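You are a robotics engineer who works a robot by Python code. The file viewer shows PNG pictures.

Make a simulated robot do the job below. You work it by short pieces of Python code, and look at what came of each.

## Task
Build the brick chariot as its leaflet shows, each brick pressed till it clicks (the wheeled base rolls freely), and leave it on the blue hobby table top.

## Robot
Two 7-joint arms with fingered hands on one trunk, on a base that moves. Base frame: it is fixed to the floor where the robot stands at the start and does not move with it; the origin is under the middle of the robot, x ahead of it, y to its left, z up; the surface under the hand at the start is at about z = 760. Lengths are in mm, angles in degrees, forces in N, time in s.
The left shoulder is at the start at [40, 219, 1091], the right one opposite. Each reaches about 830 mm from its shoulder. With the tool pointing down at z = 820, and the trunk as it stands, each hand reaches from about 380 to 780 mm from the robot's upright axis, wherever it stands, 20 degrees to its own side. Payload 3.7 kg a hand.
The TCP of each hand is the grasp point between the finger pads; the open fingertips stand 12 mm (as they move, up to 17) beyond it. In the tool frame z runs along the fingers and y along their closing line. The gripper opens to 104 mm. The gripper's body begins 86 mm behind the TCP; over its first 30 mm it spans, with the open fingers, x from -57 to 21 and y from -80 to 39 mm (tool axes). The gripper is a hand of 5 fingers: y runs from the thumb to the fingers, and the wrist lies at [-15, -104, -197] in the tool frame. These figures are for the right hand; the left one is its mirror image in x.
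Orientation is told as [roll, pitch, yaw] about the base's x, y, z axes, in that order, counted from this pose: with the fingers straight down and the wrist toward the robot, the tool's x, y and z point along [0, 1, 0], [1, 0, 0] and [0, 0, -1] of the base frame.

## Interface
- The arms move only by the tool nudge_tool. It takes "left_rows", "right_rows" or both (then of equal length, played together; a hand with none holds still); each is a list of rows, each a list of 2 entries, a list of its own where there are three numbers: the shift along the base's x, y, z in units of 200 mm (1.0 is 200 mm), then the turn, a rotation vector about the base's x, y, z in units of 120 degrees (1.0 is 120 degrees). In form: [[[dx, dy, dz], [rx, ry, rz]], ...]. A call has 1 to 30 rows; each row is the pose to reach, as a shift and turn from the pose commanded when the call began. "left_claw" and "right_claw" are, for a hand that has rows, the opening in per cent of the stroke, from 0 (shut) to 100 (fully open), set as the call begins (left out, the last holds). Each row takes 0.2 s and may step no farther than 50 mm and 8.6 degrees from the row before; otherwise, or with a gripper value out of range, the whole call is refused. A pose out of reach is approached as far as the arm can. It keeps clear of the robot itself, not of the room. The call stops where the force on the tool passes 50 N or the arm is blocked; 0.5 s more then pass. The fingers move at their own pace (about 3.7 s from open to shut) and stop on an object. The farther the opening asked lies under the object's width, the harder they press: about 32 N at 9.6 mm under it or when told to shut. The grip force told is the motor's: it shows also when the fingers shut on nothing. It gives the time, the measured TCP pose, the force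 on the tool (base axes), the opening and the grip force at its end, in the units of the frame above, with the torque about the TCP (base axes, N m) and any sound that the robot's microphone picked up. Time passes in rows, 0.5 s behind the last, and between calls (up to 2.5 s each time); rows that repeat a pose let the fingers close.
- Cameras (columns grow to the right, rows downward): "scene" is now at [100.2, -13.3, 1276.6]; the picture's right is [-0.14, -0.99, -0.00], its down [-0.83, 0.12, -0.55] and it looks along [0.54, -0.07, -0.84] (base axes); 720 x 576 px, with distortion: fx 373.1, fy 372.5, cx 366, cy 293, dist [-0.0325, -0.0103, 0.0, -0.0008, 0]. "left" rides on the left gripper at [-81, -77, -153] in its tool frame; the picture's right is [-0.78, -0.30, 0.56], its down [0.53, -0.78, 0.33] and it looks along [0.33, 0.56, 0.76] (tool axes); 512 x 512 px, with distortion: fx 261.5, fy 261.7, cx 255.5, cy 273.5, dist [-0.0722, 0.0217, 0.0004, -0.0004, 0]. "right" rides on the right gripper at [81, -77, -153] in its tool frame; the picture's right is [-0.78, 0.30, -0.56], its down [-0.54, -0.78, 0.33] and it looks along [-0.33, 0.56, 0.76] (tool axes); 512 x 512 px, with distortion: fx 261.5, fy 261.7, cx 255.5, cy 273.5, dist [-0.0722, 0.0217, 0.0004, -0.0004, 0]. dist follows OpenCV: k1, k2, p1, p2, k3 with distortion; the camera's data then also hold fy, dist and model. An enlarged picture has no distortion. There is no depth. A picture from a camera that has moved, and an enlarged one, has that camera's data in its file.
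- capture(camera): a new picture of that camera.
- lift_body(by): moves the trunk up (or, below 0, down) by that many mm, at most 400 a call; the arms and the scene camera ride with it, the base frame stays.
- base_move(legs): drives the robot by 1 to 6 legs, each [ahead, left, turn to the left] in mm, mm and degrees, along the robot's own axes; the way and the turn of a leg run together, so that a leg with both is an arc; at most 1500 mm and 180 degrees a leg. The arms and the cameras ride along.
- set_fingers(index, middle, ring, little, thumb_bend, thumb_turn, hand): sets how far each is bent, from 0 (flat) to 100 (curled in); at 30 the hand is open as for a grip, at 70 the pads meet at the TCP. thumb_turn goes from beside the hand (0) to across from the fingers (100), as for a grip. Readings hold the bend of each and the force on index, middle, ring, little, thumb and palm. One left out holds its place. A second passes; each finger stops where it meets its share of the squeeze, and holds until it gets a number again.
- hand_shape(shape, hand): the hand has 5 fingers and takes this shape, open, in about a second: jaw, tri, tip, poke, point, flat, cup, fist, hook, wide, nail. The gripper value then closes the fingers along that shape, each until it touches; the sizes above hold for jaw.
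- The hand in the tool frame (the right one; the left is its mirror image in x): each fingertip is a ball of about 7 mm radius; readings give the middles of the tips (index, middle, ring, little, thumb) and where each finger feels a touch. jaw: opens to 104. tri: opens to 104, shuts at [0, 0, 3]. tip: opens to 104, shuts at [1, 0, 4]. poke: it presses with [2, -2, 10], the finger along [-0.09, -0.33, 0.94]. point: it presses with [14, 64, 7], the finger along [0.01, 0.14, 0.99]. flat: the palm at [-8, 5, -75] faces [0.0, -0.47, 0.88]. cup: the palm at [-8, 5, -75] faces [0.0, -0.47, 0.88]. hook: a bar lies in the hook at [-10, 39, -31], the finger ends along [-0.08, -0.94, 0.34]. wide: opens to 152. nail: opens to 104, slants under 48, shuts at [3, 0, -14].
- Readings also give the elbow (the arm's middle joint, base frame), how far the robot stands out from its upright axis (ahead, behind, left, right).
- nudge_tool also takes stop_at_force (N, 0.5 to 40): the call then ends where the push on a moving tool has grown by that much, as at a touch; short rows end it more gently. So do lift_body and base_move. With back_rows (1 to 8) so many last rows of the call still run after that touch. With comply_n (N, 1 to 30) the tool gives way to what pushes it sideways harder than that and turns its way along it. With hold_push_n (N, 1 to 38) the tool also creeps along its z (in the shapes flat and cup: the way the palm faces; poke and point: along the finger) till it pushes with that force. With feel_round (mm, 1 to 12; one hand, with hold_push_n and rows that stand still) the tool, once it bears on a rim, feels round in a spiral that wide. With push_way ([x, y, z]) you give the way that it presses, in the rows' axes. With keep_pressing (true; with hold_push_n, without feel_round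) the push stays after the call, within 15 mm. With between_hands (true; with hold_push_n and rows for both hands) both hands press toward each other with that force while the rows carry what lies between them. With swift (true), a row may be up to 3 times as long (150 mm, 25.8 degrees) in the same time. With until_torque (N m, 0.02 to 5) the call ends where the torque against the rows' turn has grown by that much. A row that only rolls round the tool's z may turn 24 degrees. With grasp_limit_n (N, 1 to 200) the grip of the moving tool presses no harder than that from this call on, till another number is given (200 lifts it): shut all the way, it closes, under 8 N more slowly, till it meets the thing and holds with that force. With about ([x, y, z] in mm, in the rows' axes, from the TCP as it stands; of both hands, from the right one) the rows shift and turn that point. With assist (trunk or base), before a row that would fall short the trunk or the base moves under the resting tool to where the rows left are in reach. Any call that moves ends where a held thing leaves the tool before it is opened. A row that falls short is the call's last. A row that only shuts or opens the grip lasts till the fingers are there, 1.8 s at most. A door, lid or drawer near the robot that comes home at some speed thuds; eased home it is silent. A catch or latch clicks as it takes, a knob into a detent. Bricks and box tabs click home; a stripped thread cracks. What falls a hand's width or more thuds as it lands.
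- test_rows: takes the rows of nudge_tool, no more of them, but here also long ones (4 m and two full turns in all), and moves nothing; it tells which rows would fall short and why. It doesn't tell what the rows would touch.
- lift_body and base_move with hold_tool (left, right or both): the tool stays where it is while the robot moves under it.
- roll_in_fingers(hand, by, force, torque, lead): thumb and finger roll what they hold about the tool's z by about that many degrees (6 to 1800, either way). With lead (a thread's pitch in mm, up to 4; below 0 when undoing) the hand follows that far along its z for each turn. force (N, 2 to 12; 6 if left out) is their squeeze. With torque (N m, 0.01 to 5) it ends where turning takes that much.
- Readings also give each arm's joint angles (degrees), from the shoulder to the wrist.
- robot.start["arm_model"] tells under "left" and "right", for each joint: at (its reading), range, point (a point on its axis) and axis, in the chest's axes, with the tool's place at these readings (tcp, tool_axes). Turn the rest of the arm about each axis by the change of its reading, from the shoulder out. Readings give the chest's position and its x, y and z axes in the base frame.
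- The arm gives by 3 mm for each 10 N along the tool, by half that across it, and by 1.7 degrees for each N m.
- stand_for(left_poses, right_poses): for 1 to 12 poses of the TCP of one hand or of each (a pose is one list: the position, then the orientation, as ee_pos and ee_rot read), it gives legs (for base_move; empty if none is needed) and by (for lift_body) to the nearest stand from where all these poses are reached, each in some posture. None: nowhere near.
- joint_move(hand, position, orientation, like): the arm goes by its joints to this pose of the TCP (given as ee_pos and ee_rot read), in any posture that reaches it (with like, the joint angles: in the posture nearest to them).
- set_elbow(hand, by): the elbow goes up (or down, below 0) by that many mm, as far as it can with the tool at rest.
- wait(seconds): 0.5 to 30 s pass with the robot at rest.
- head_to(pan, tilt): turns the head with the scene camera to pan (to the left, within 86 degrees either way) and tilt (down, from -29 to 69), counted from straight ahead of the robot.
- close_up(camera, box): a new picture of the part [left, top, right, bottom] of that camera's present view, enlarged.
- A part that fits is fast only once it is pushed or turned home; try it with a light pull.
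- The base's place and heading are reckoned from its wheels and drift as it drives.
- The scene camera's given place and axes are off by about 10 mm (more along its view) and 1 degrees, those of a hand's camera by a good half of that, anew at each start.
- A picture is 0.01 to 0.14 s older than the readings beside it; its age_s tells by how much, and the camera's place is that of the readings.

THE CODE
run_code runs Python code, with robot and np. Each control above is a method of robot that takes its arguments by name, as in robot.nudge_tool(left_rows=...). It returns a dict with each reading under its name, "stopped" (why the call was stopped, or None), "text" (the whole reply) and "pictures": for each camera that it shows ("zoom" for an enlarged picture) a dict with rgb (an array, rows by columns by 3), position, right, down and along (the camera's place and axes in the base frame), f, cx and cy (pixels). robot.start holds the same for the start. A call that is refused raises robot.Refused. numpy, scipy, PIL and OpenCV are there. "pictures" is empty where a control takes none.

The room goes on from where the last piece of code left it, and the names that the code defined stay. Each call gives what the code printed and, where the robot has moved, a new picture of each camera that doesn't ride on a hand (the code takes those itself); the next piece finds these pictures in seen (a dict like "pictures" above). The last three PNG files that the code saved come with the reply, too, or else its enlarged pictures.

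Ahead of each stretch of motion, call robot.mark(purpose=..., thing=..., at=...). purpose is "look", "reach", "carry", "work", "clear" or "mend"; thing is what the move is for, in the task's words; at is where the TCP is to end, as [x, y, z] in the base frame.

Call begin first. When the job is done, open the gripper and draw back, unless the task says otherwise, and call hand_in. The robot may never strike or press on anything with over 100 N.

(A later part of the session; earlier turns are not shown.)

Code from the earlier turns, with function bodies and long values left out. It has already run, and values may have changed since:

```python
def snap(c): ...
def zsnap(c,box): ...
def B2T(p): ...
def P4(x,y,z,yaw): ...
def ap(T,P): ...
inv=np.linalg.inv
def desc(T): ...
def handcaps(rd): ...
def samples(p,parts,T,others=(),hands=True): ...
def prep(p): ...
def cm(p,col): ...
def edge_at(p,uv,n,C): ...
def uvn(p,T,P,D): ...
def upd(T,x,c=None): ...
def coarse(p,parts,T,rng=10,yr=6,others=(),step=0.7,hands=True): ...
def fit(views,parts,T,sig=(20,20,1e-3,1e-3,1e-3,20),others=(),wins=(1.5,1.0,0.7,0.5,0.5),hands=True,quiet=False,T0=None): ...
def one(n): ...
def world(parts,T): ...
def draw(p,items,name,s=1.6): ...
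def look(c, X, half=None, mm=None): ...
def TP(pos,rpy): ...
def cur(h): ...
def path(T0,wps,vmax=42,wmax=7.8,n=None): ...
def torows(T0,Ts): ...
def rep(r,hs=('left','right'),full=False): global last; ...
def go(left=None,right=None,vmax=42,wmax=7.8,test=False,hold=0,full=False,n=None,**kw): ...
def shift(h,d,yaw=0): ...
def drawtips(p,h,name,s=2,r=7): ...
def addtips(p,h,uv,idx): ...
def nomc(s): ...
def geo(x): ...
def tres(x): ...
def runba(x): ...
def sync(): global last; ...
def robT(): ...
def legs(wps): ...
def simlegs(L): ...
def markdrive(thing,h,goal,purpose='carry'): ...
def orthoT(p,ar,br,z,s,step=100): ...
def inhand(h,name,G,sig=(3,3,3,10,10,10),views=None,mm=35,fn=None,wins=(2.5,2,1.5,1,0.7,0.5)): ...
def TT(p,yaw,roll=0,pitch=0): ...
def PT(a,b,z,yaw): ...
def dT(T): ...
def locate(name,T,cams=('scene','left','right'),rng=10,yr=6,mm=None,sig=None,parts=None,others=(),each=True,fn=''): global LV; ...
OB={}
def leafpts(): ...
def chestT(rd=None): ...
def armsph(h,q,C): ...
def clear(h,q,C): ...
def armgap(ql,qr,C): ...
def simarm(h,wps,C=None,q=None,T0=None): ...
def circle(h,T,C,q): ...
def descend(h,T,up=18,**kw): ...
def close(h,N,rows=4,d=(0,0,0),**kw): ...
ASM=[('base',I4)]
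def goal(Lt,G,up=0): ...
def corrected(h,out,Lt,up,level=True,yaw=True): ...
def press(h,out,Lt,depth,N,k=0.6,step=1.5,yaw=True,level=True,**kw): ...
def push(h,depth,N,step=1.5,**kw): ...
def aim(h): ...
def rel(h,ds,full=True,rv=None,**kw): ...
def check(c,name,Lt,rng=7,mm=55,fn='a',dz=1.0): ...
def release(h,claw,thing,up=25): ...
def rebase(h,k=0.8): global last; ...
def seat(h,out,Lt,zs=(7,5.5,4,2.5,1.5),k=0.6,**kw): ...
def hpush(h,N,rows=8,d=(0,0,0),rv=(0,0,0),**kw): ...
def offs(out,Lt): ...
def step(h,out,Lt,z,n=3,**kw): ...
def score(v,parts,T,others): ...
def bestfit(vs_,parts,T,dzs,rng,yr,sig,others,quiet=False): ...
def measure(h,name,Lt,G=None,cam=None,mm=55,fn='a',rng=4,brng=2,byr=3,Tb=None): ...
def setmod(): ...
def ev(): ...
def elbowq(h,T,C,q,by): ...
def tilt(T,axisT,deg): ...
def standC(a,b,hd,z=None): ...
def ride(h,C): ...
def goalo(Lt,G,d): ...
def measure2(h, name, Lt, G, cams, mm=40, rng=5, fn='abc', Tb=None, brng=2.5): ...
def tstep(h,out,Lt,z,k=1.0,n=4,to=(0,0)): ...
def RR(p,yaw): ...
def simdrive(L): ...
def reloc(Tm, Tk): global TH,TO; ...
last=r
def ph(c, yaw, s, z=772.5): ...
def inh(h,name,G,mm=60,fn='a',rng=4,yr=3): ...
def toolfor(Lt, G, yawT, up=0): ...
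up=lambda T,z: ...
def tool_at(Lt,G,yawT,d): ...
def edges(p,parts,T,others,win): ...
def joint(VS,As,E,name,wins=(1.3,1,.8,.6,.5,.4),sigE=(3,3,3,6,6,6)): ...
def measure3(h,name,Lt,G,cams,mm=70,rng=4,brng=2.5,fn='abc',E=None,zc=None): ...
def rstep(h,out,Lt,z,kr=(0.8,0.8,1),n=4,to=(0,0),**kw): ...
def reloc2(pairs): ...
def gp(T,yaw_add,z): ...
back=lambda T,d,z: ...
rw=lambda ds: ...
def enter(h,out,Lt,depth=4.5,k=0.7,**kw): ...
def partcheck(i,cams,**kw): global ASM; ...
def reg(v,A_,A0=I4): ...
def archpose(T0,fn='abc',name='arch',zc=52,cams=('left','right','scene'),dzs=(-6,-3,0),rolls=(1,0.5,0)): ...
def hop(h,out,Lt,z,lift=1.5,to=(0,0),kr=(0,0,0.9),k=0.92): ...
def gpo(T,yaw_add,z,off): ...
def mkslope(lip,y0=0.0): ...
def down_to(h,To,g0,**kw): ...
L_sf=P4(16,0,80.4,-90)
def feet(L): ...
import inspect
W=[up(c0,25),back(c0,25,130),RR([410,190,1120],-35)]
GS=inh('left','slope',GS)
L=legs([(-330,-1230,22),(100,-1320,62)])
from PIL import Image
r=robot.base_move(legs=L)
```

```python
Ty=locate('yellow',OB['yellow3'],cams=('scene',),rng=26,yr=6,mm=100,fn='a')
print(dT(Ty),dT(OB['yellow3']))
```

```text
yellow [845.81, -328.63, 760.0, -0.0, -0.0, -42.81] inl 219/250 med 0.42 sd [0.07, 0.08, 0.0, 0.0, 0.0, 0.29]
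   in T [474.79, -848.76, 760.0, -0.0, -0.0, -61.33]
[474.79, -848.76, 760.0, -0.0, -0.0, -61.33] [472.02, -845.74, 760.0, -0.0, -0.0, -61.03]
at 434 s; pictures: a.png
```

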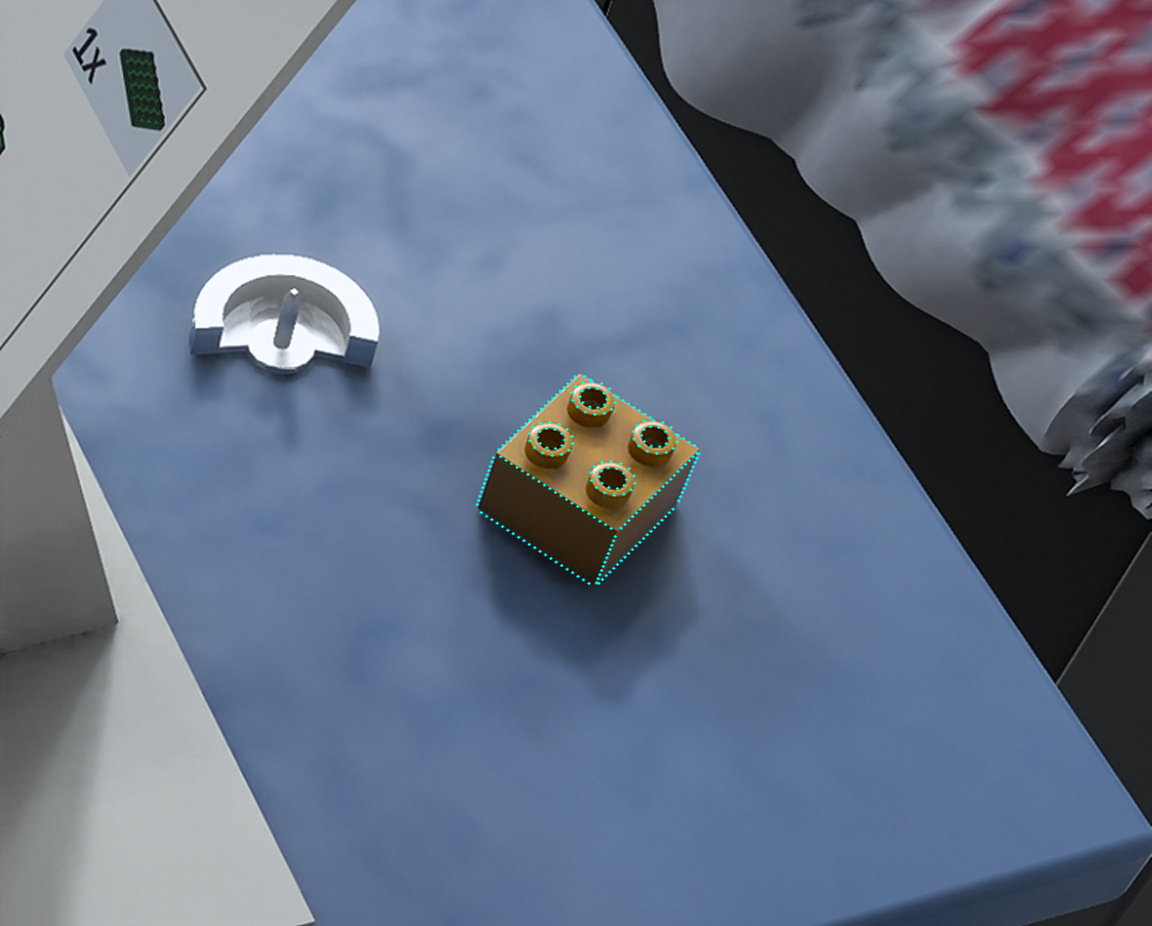

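```python
reloc(Ty,OB['yellow3'])
for k,v in list(globals().items()):
    if k[0]=='G' and isinstance(v,np.ndarray) and v.shape==(4,4): print(k,desc(v))
print(dT(cur('right')))
W=[TT((490,-900,930),112),gp(OB['yellow3'],180,812)]
q=simarm('right',W+[gp(OB['yellow3'],180,778)])
go(right=W+[gp(OB['yellow3'],180,778)],test=True)
print(last['right_tips'] if 'right_tips' in last else [k for k in last])
```

```text
table frame [133.  327.1   0. ] 18.22 robot [  101.3 -1313.3    62.9]
GR [-1.15, -0.48, 18.29, 179.54, 2.09, 177.88]
GL [-0.36, -1.12, 16.85, 179.45, -0.41, -176.89]
GG [-34.69, -0.71, 8.19, -179.75, -0.03, 1.2]
GL2 [-1.07, -1.61, 19.7, -178.52, 0.07, 0.03]
GG2 [-34.78, -0.9, 8.02, -179.88, -1.18, 1.63]
GG3 [-34.13, -1.24, 7.06, -179.57, 0.03, 1.28]
Gx [3.91, -0.07, 15.45, -179.87, 0.65, 90.13]
GA [0.85, -1.65, 18.95, -179.53, 1.72, 1.52]
GW [-20.1, -0.88, 5.21, -179.79, -0.72, 0.12]
GS [2.88, 0.23, 15.05, 179.97, 0.99, 89.97]
[438.21, -1030.96, 1110.07, 179.93, 0.05, -167.42]
right err 0 clear 87 elbowT [  541. -1223.   995.] q [ 55.  28. -60.  67.  75. -55. -30.]
11 every row is in reach
right fingertips at the last pose, as now bent (base frame): [[817.0, -314.0, 773.0], [829.0, -300.0, 773.0], [868.0, -314.0, 833.0], [877.0, -308.0, 839.0], [869.0, -350.0, 774.0]]
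['stopped', 'text', 'time', 'left_ee_pos', 'left_ee_rot', 'left_force', 'left_moment', 'left_grip_width', 'left_gripper_force', 'left_shape', 'left_bend', 'left_finger forces', 'left_fingertips', 'left_touch', 'left_joint angles', 'left_elbow', 'right_ee_pos', 'right_ee_rot', 'right_force', 'right_moment', 'right_grip_width', 'right_gripper_force', 'right_shape', 'right_bend', 'right_finger forces', 'right_fingertips', 'right_joint angles', 'right_elbow', 'trunk travel left (down, up)', 'robot x, y, heading', 'stands out', 'chest position', 'chest axes', 'head pan, tilt', 'pictures']
at 434 s; pictures: scene
```

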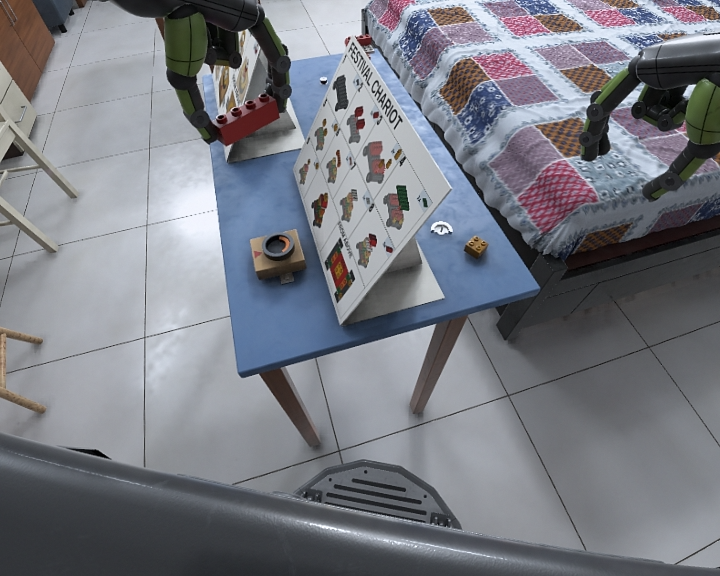

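```python
robot.mark(purpose='reach',thing='top yellow brick',at=gp(OB['yellow3'],180,778)[:3,3].round().tolist())
W=[TT((485,-900,930),112),gp(OB['yellow3'],180,808)]
r=go(right=W,vmax=38);sync()
T=locate('yellow',OB['yellow3'],cams=('right',),rng=12,yr=3,sig=(20,20,5,1e-3,1e-3,20),fn='a')
print(desc(inv(cur('right'))@T))
```

```text
t 437.3 stopped None {}
  right [846.7, -328.8, 806.1] [0.0, -0.1, 137.3] F [0.0, -0.4, 0.1] M [-0.01, -0.01, -0.02] w 48.2 gf 0.1 elb [1039.0, -662.5, 1006.8]
yellow [845.55, -325.85, 758.18, -0.0, -0.0, -42.77] inl 159/238 med 0.53 sd [0.03, 0.2, 0.31, 0.0, 0.0, 0.15]
   in T [472.69, -843.0, 758.18, -0.0, -0.0, -60.99]
[-2.02, 0.69, 48.24, -179.99, 0.24, -90.0]
at 437 s; pictures: scene, a.png
```

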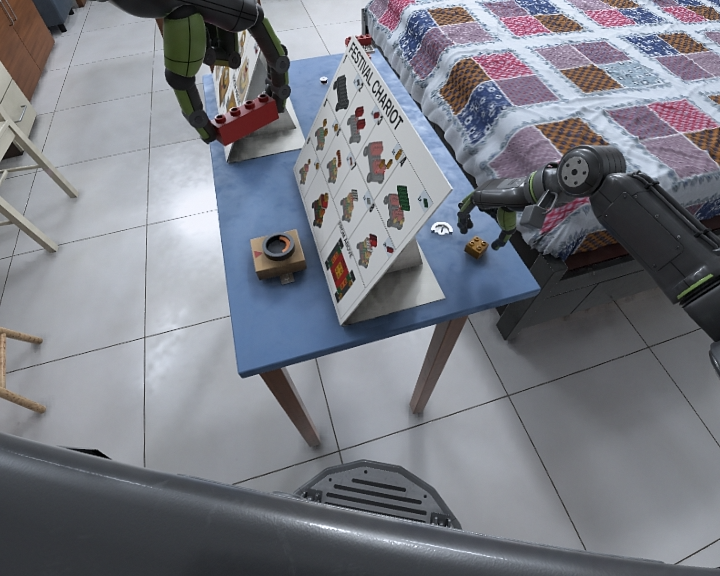

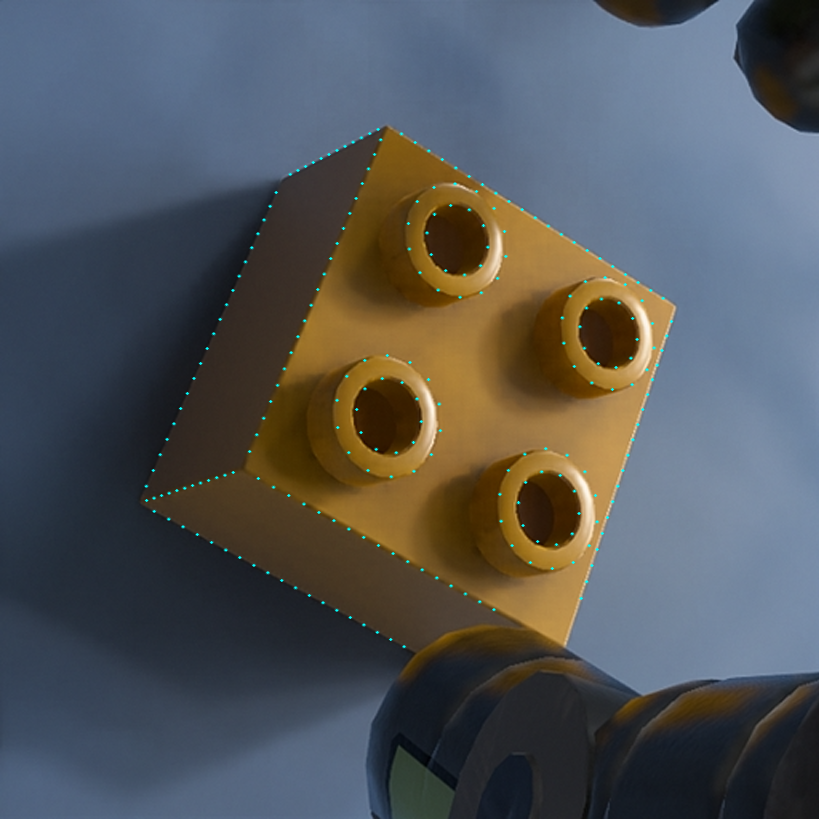

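```python
OB['yellow3']=T
down_to('right',T,[-1.0,-0.8,20.3])
Gx=inh('right','yellow',inv(cur('right'))@T,mm=50)
```

```text
t 438.8 stopped None {}
  right [845.4, -326.9, 779.4] [0.1, -0.1, 137.1] F [0.0, -0.2, -0.7] M [-0.02, 0.0, 0.01] w 48.2 gf 0.0 elb [1032.5, -664.9, 993.6]
yellow [846.39, -324.86, 757.12, 0.25, 0.53, -42.7] inl 168/218 med 0.42 sd [0.12, 0.35, 0.4, 0.32, 0.34, 0.23]
   G [-1.57, -1.04, 21.94, -179.77, -0.29, -90.14]
at 439 s; pictures: scene, a.png
```

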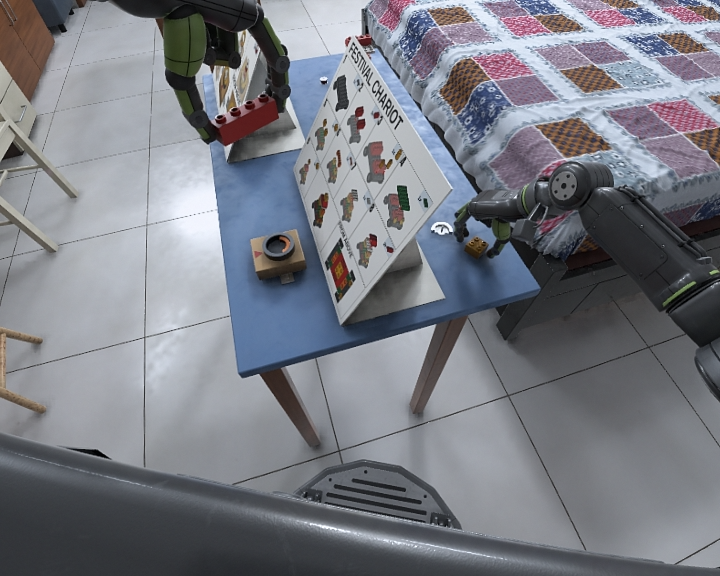

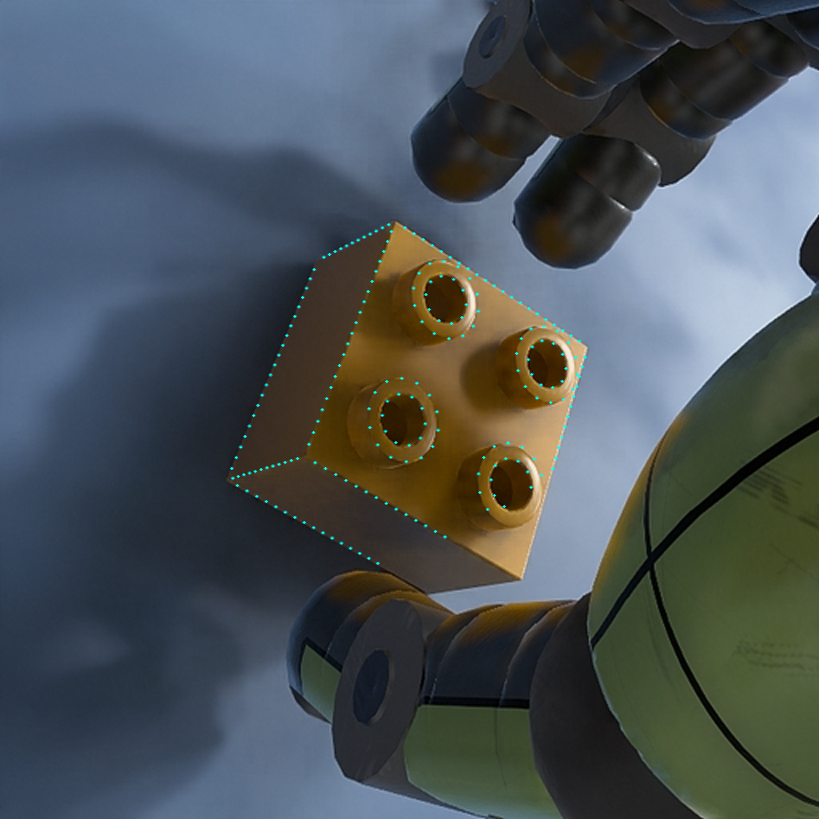

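```python
close('right',16,rows=4,d=(0,0,-1.4))
GY=inh('right','yellow',Gx@P4(0,0,1.4,0),mm=50)
```

```text
t 440.1 stopped None {'left_mean force': [-0.11, -0.41, -0.08], 'right_mean force': [-0.1, -0.13, 0.42]}
  right [844.2, -326.4, 777.9] [0.1, -0.1, 137.1] F [-0.9, 0.1, 0.1] M [-0.02, 0.01, 0.02] w 28.7 gf 11.1 elb [1026.4, -664.3, 993.0]
    tips [[9.1, 19.2, 4.0], [-9.4, 19.4, 4.1], [-25.8, -5.9, -56.3], [-35.7, -7.8, -62.2], [0.1, -25.7, 2.7]] ff [0.1, 0.8, 0.0, 0.1, 0.8, 0.0] q [54.9, 27.2, -59.2, 67.2, 74.4, -55.3, -30.1]
yellow [845.33, -326.05, 756.17, -0.03, 0.75, -41.22] inl 138/197 med 0.48 sd [0.17, 0.46, 0.54, 0.4, 0.44, 0.3]
   G [-1.57, -1.02, 21.08, -179.93, -0.51, -91.62]
at 440 s; pictures: scene, a.png
```

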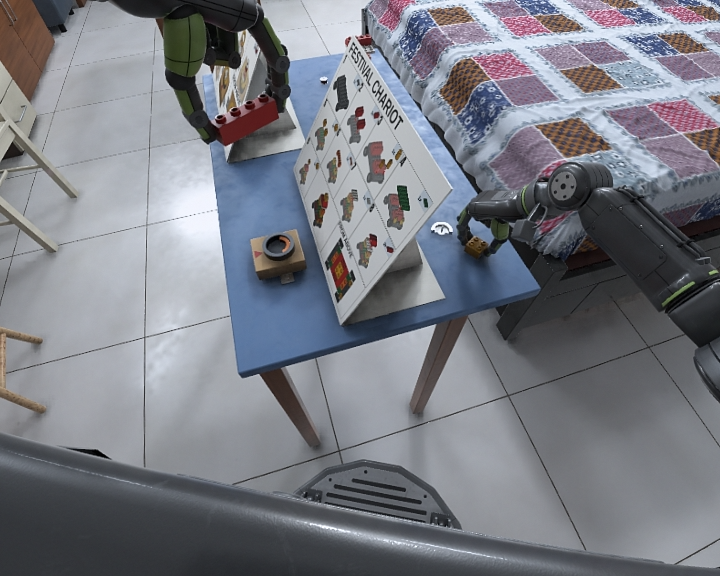

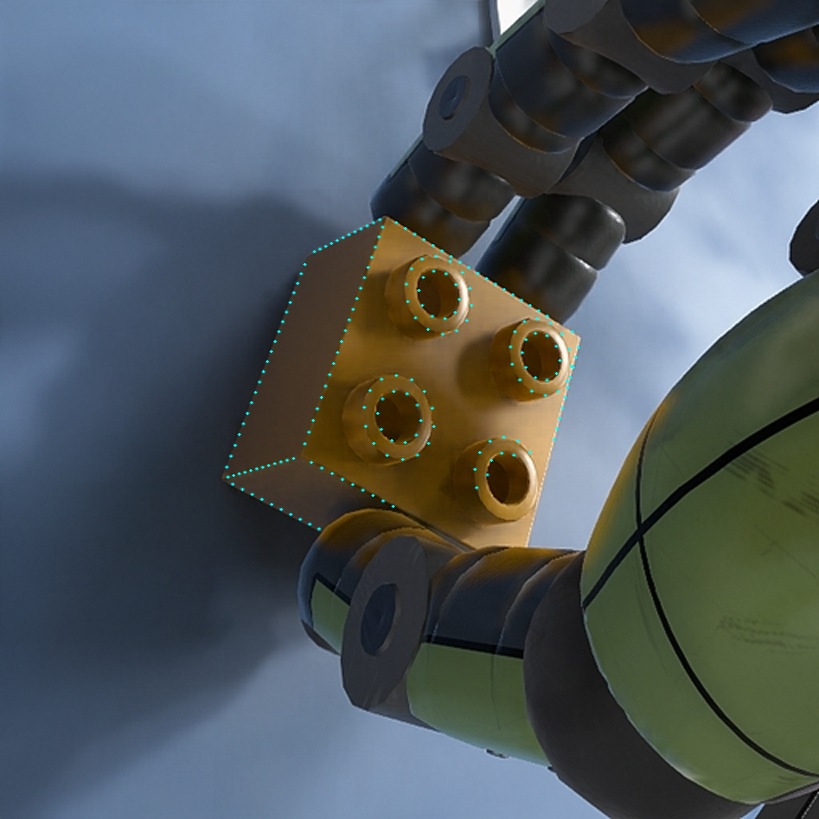

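```python
GY=inh('right','yellow',GY,mm=50)
v=look('scene',ap(cur('right'),[0,0,8]),mm=60);Image.fromarray(v['rgb']).save('b.png')
c0=cur('right')
W=[up(c0,25),TT((490,-900,930),112),RR([400,-190,1120],35)]
q=simarm('right',W);go(right=W,test=True)
for wps in ([(-400,-900,0),(-390,-80,0),(100,385,-90)],[(-330,-1230,22),(-400,-900,0),(-390,-80,0),(100,385,-90)],[(-310,-1200,22),(-410,-900,0),(-400,-80,0),(-250,260,-40),(100,395,-90)]):
    L=legs(wps);print(L);feet(L)
```

```text
yellow [845.34, -325.83, 755.97, 0.21, 0.8, -41.24] inl 141/197 med 0.47 sd [0.17, 0.47, 0.54, 0.41, 0.44, 0.3]
   G [-1.74, -0.88, 21.29, -179.68, -0.57, -91.6]
right err 0 clear 91 elbowT [  628. -1327.  1139.] q [ 81.  56. -42. 122.  89. -94.  28.]
12 every row is in reach
right fingertips at the last pose, as now bent (base frame): [[874.0, -509.0, 1116.0], [891.0, -501.0, 1116.0], [916.0, -518.0, 1176.0], [927.0, -514.0, 1182.0], [902.0, -546.0, 1117.0]]
[[-223.1, 646.0, -62.9], [10.0, 820.0, 0.0], [19.6, 750.1, -90.0]]
feet [392. 514. 338. 497.]
[[-267.7, 360.1, -40.9], [-5.8, 339.4, -22.0], [10.0, 820.0, 0.0], [19.6, 750.1, -90.0]]
feet [392. 514. 378. 496.]
[[-231.9, 368.9, -40.9], [-41.2, 315.5, -22.0], [10.0, 820.0, 0.0], [25.2, 378.4, -40.0], [26.4, 386.4, -50.0]]
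feet [404. 522. 376. 495.]
at 440 s; pictures: scene, a.png, b.png
```

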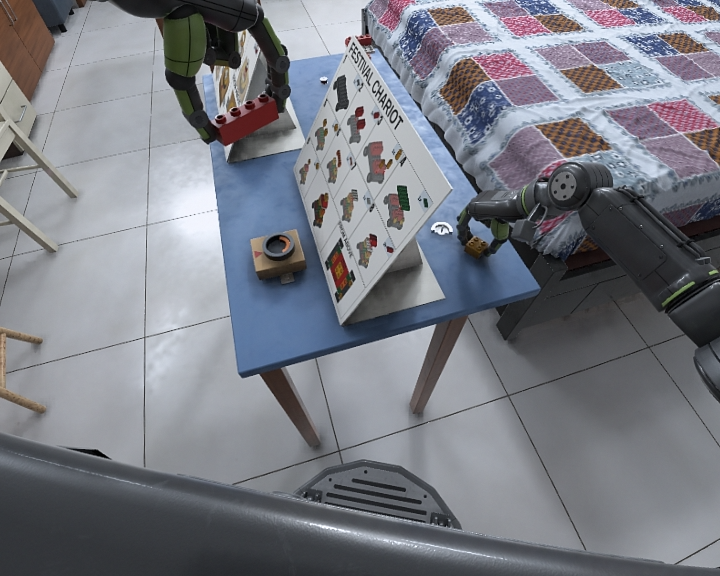

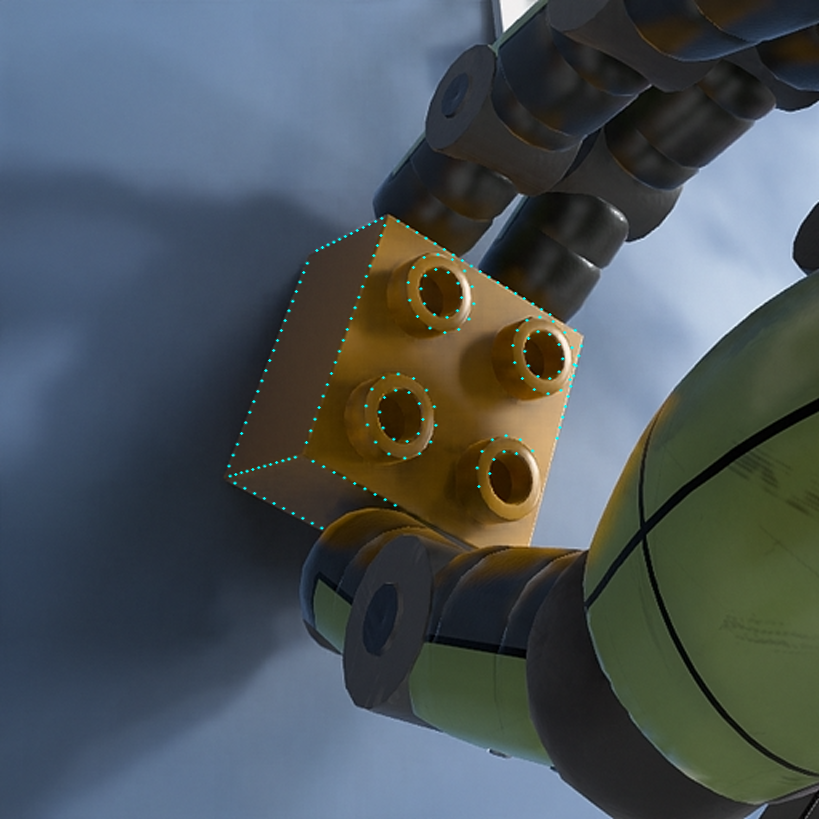

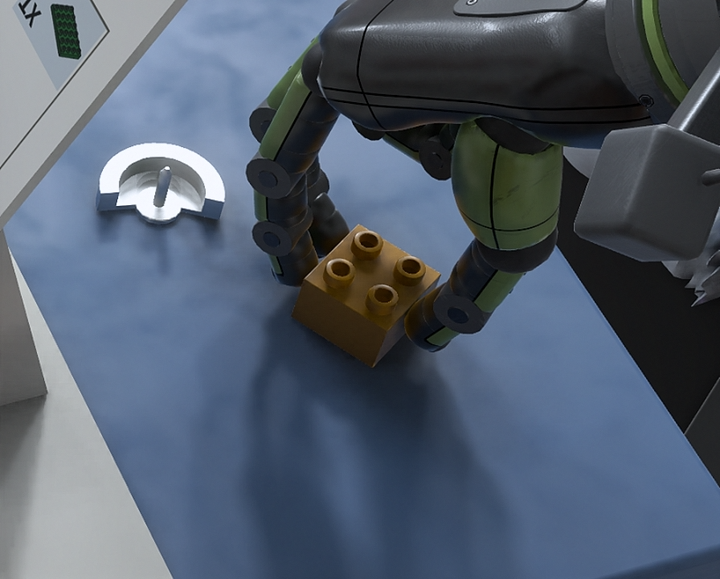

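```python
robot.mark(purpose='carry',thing='top yellow brick',at=W[-1][:3,3].round().tolist())
r=go(right=W,vmax=36,full=True);sync()
GY=inh('right','yellow',GY,mm=50)
L=legs([(-335,-1240,22),(-410,-900,0),(-400,-80,0),(100,395,-90)]);feet(L);simdrive(L)
```

```text
t 443.1 stopped None {}
  right [890.6, -522.5, 1118.6] [-0.3, 0.2, 116.2] F [-0.1, -0.1, 0.3] M [0.04, 0.02, -0.01] w 24.8 gf 15.8 elb [1146.1, -738.7, 1140.4]
    tips [[9.7, 18.1, 3.8], [-8.3, 19.0, 3.5], [-25.0, -4.1, -64.9], [-36.7, -5.5, -70.3], [0.6, -22.5, 3.2]] ff [8.8, 7.0, 0.0, 0.1, 15.8, 0.0] q [81.7, 56.0, -42.9, 122.3, 89.1, -94.4, 28.1]
yellow [892.94, -521.73, 1099.8, 1.52, -0.43, -61.72] inl 168/187 med 0.45 sd [0.11, 0.3, 0.38, 0.32, 0.29, 0.23]
   G [-1.53, -0.66, 20.21, -178.71, 0.33, -92.06]
feet [402. 522. 379. 496.]
legs [[-278.4, 356.0, -40.9], [-8.8, 350.2, -22.0], [10.0, 820.0, 0.0], [19.6, 765.8, -90.0]] min to table legs [424. 416. 614. 592.] to top 355.0 a -410.0 101.0 b -1325.0 395.0
arms clear 118 extent [ -440. -1593.] [602. 453.]
at 443 s; pictures: scene, a.png
```

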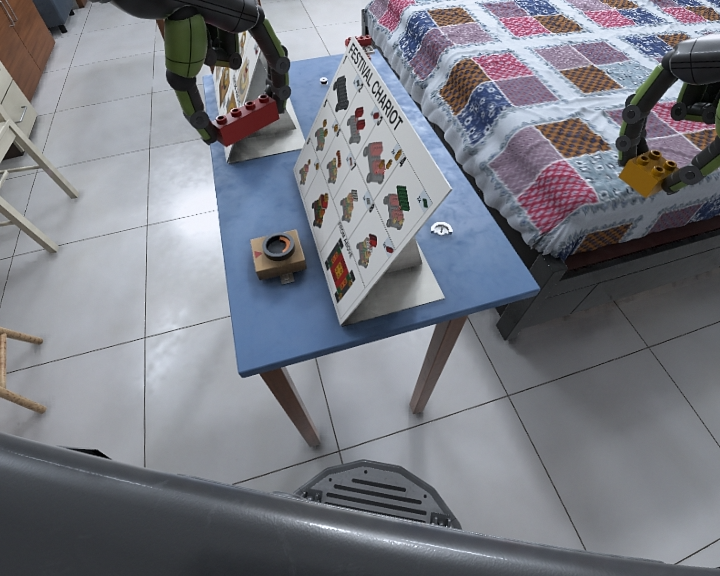

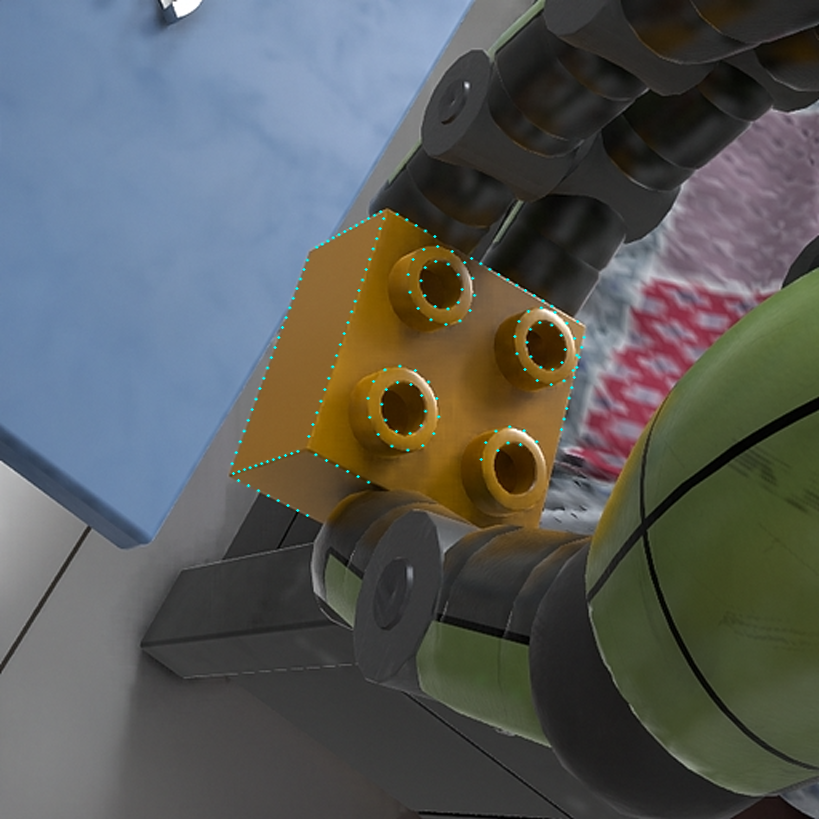

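```python
markdrive('second red slope and top yellow brick','left',(100,395,-90),'carry')
r=robot.base_move(legs=L);rep(r,['left','right']);sync();print(robT())
Tb=locate('base',OB['base'],cams=('scene',),rng=26,parts=ASM,mm=150,fn='a')
```

```text
t 456.3 stopped None {'cut short': 'leg 4'}
  left [427.8, 400.4, 1121.1] [0.0, -0.1, -107.5] F [-0.4, 0.0, 0.7] M [-0.01, 0.01, -0.05] w 55.3 gf 16.2 elb [644.6, 646.1, 1133.2]
  right [66.3, 291.0, 1119.2] [-0.2, 0.1, -37.3] F [-0.1, 0.1, -0.8] M [-0.02, -0.01, 0.01] w 25.0 gf 16.1 elb [-253.0, 372.0, 1139.7]
[121.11682965 383.88642174 -90.72      ]
slope [613.02, 261.51, 780.8, 0.0, 0.0, -72.87] inl 1807/2026 med 0.38 sd [0.04, 0.04, 0.0, 0.0, 0.0, 0.05]
   in T [435.46, -212.38, 780.8, 0.0, 0.0, -91.09]
at 456 s; pictures: scene, a.png
```

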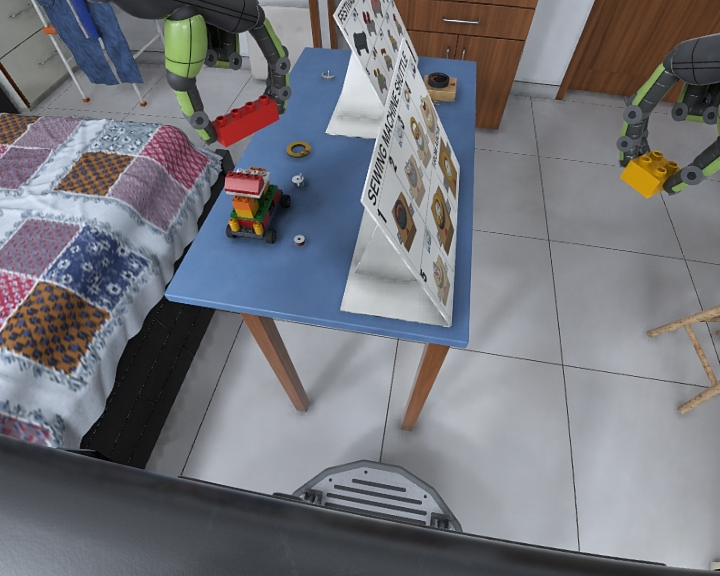

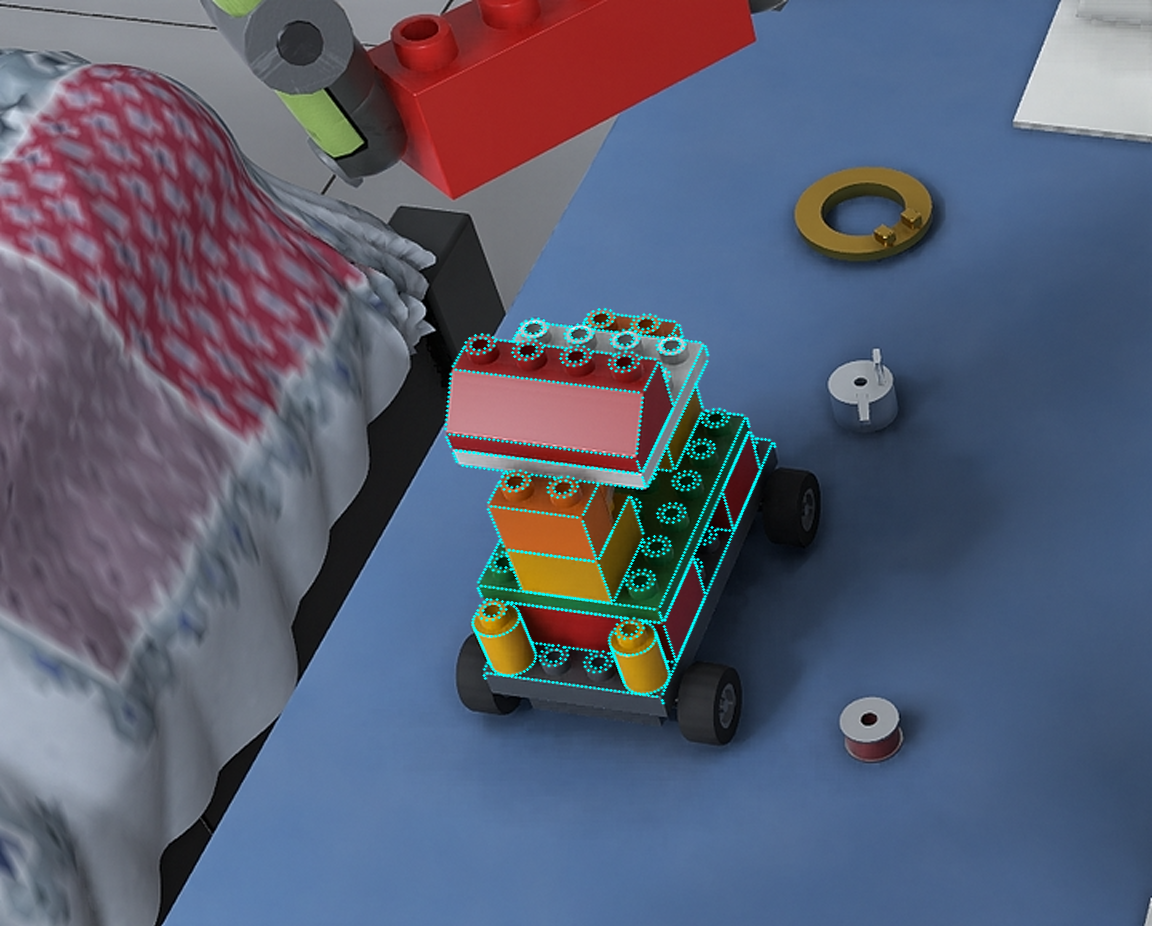

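```python
reloc(Tb,OB['base'])
GS=inh('left','slope',GS,fn='a');GY=inh('right','yellow',GY,mm=50,fn='b')
Tl=goal(L_sf,GS);print(dT(Tl))
for yw in (0,90,180,-90): print(yw,dT(goal(P4(0,0,99.6,yw),GY)))
S=(545,355,-107)
L=legs([S]);feet(L);simdrive(L)
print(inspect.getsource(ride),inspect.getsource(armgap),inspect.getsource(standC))
```

```text
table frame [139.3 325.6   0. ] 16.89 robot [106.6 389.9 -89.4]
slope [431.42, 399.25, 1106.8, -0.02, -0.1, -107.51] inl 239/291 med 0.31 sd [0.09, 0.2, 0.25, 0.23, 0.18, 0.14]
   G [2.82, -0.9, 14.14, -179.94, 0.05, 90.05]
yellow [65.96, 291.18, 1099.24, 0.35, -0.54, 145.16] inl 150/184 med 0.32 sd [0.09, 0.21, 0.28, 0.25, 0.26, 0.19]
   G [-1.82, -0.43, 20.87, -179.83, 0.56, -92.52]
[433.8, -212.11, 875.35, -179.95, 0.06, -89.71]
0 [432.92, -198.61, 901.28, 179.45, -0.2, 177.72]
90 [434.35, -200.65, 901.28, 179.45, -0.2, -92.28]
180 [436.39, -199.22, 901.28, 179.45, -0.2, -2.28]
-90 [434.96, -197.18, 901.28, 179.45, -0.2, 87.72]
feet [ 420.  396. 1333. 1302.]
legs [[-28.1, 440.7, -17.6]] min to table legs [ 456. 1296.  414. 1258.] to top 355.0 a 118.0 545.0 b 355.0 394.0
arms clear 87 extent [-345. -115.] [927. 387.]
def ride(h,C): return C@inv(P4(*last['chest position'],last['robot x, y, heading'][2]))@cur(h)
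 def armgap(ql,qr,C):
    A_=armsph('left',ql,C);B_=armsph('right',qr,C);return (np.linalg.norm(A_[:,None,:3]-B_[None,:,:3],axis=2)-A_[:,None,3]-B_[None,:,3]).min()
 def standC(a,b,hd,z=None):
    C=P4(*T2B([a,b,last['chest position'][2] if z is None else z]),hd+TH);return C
at 456 s; pictures: a.png, b.png
```

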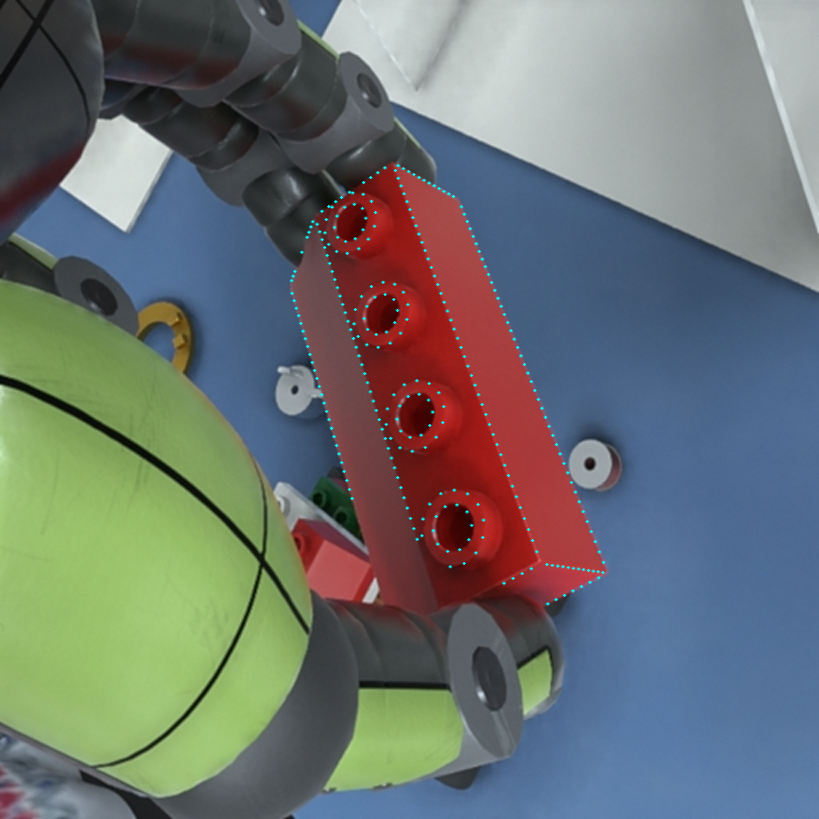

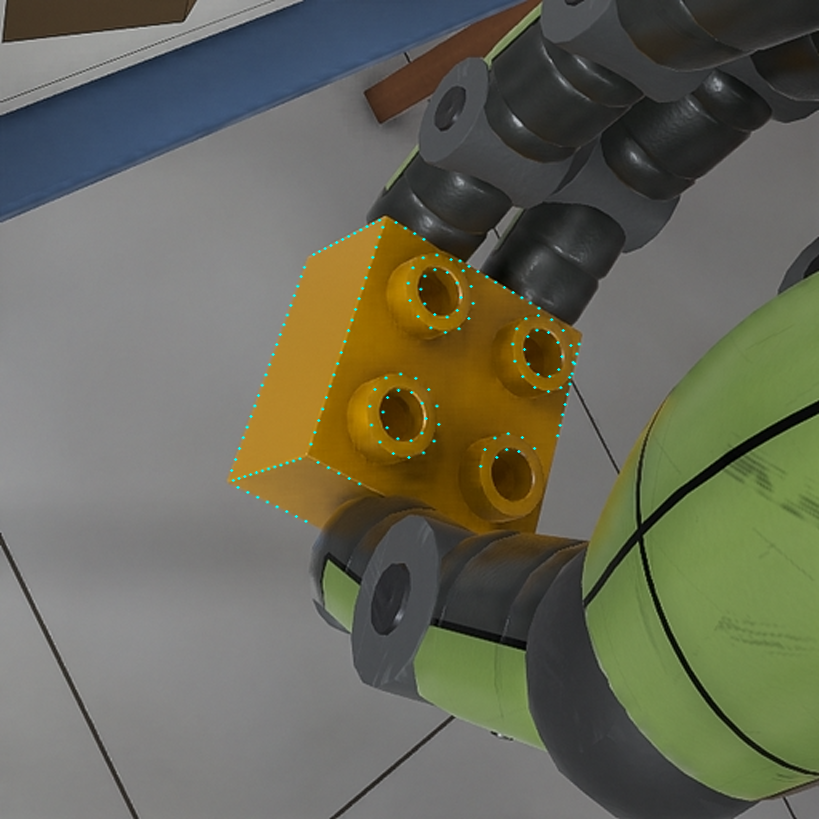

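```python
markdrive('second red slope and top yellow brick','left',S,'carry')
r=robot.base_move(legs=L);rep(r,['left','right']);sync();print(robT())
Tb=locate('base',OB['base'],cams=('scene',),rng=16,parts=ASM,mm=150,fn='a')
```

```text
t 459.6 stopped None {}
  left [742.3, 413.4, 1120.9] [-0.1, 0.0, -125.8] F [0.1, -0.1, -0.5] M [0.01, 0.01, 0.0] w 56.5 gf 16.4 elb [1021.7, 579.4, 1135.3]
  right [365.5, 422.7, 1118.6] [-0.3, 0.2, -55.4] F [-0.2, -0.5, -1.0] M [-0.02, 0.0, -0.02] w 25.0 gf 16.4 elb [82.8, 598.8, 1142.1]
[ 542.64334903  355.41178354 -107.49      ]
slope [609.67, 260.33, 780.8, 0.0, 0.0, -72.92] inl 1611/1963 med 0.40 sd [0.04, 0.05, 0.0, 0.0, 0.0, 0.05]
   in T [431.11, -199.07, 780.8, 0.0, 0.0, -89.81]
at 460 s; pictures: scene, a.png
```

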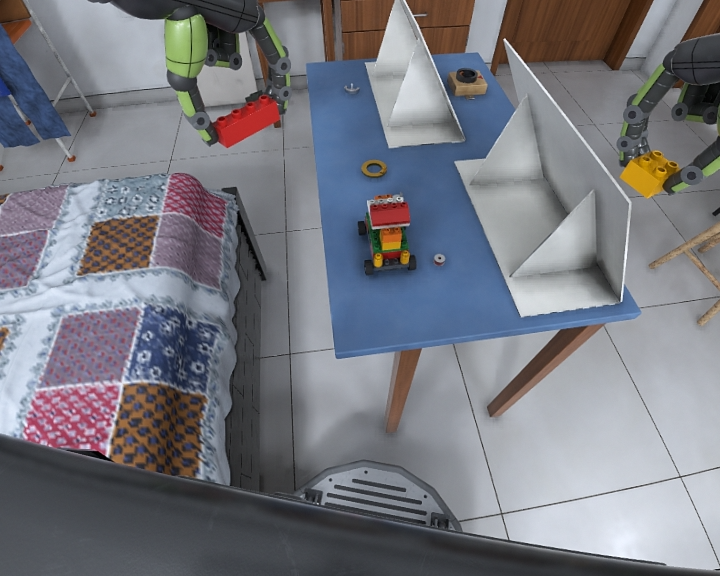

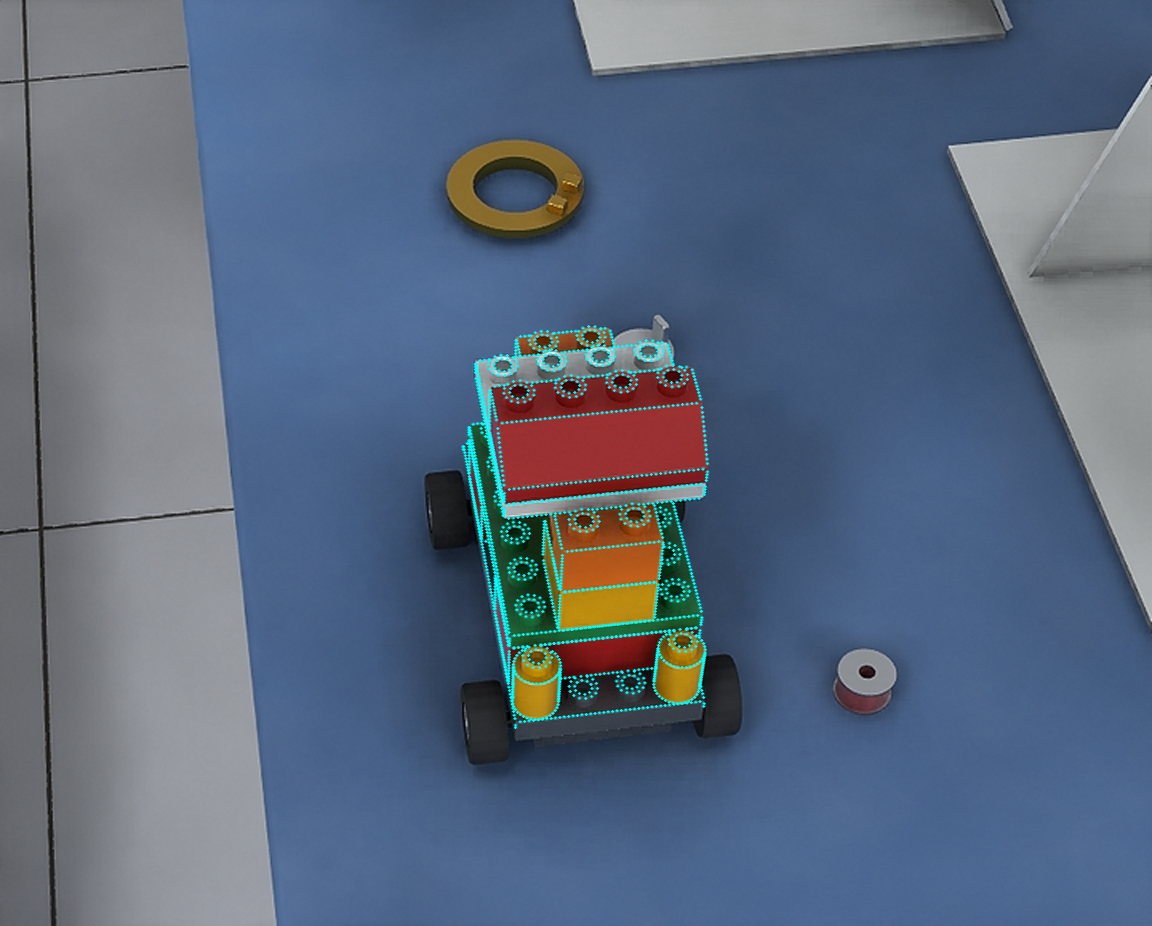

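```python
reloc(Tb,OB['base'])
Tl=goal(L_sf,GS);Tl=toolfor(L_sf,GS,dT(Tl)[5]-90)
ex=OB['base'][:3,0]
Th=up(Tl,32);Th[:3,3]+=ex*5
WL=[up(Th,45),Th]
print(dT(cur('left')),dT(cur('right')))
ql=simarm('left',WL+[Tl])
C=chestT();tgt=ap(OB['base'],[8,0,90])
for p,yw in (((330,-130,985),-40),((320,-160,1000),-30),((310,-180,1030),-20),((340,-110,960),-50),((300,-150,1040),-35),((330,-190,1060),-15),((345,-120,930),-45)):
    Tr=TT(p,yw);qr=simarm('right',[TT((310,-90,1090),-60),Tr])
    cp=ap(Tr,[81,-77,-153]);d=tgt-cp;ang=np.degrees(np.arccos(d@(Tr[:3,:3]@[-0.33,0.56,0.76])/np.linalg.norm(d)))
    print('   ',p,yw,'gap',round(armgap(ql,qr,C)),'cam',B2T(cp).round(),'dist',round(np.linalg.norm(d)),'ang',round(ang))
```

```text
table frame [136.  324.9   0. ] 16.83 robot [ 545.6  355.7 -107.4]
[605.98, -89.81, 1121.15, 179.91, 0.19, -52.63] [247.03, 28.31, 1119.14, -179.94, 0.36, 17.54]
left err 0 clear 193 elbowT [ 764.  -44. 1028.] q [ 64.  22. -57.  69.  80. -71. -37.]
right err 0 clear 72 elbowT [ 111.  165. 1073.] q [ 71.  30. -56.  89.  83. -78. -17.]
    (330, -130, 985) -40 gap 45 cam [ 323.  -18. 1138.] dist 345 ang 7
right err 0 clear 73 elbowT [ 135.  138. 1091.] q [ 76.  24. -55.  73.  89. -83. -34.]
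    (320, -160, 1000) -30 gap 45 cam [ 294.  -51. 1153.] dist 352 ang 9
right err 0 clear 91 elbowT [ 163.  112. 1123.] q [ 82.  17. -54.  56.  93. -90. -51.]
    (310, -180, 1030) -20 gap 66 cam [ 265.  -78. 1183.] dist 378 ang 10
right err 0 clear 69 elbowT [ 100.  184. 1058.] q [ 67.  33. -58.  99.  74. -74.  -0.]
    (340, -110, 960) -50 gap 42 cam [3.530e+02 1.000e+00 1.113e+03] dist 330 ang 8
right err 0 clear 94 elbowT [ 120.  147. 1108.] q [ 79.  27. -53.  76.  89. -85. -28.]
    (300, -150, 1040) -35 gap 90 cam [ 283.  -39. 1193.] dist 393 ang 12
right err 0 clear 98 elbowT [ 193.   94. 1152.] q [ 88.  11. -54.  46.  95. -94. -56.]
    (330, -190, 1060) -15 gap 72 cam [ 277.  -92. 1213.] dist 394 ang 12
right err 0 clear 42 elbowT [ 109.  180. 1045.] q [ 65.  31. -59.  94.  75. -71.  -9.]
    (345, -120, 930) -45 gap 23 cam [ 348.   -8. 1083.] dist 303 ang 8
at 460 s; pictures: none, as the robot has not moved
```

```python
WR=[TT((305,-90,1085),-52),TT((315,-150,1012),-33)]
qr=simarm('right',WR);print(armgap(simarm('left',WL),qr,C),armgap(simarm('left',WL[:1]),qr,C),armgap(ql,qr,C))
robot.mark(purpose='carry',thing='second red slope',at=Tl[:3,3].round().tolist())
r=go(left=WL,right=WR,vmax=32);sync()
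GS,out=measure3('left','slope',L_sf,GS,('left','right','scene'),mm=72,zc=85,rng=6)
```

```text
right err 0 clear 84 elbowT [ 125.  146. 1092.] q [ 76.  26. -54.  77.  88. -83. -29.]
left err 0 clear 191 elbowT [ 761.  -50. 1044.] q [ 67.  22. -56.  69.  81. -74. -36.]
left err 0 clear 185 elbowT [ 758.  -57. 1065.] q [ 71.  22. -55.  69.  83. -78. -33.]
43.59435576949335 28.028993980322 60.29167196525134
t 463.1 stopped None {}
  left [614.0, 240.8, 907.3] [0.0, 0.1, -162.9] F [0.1, 0.5, 0.5] M [-0.03, 0.01, -0.02] w 56.5 gf 16.3 elb [877.8, 496.5, 1042.6]
  right [480.5, 271.4, 1011.4] [0.2, 0.2, -16.1] F [0.2, -0.4, 0.2] M [0.01, -0.02, 0.01] w 24.8 gf 16.2 elb [208.8, 498.0, 1090.6]
  single [5.36, -0.81, 32.99, -0.75, -0.01, 0.18]
   try [5.06, -0.43, 33.53, -0.27, 0.19, 0.36] score 8.833 med 0.38
   try [5.07, -0.44, 33.53, -0.27, 0.15, 0.36] score 8.826 med 0.38
   try [5.09, -0.47, 33.49, -0.31, 0.24, 0.32] score 8.839 med 0.38
>> offset [5.09, -0.47, 33.49, -0.31, 0.24, 0.32] sd [0.07, 0.08, 0.09, 0.16, 0.12, 0.12]
   bases [[433.81, -198.24, 778.54, 0.28, 0.22, -89.71], [436.06, -199.23, 779.08, -0.09, 0.23, -89.71], [434.18, -199.03, 779.56, 0.11, 0.46, -89.8]]
   G [2.5, -0.82, 14.6, 179.65, 0.03, 89.9]
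at 463 s; pictures: scene, a.png, b.png, c.png
```

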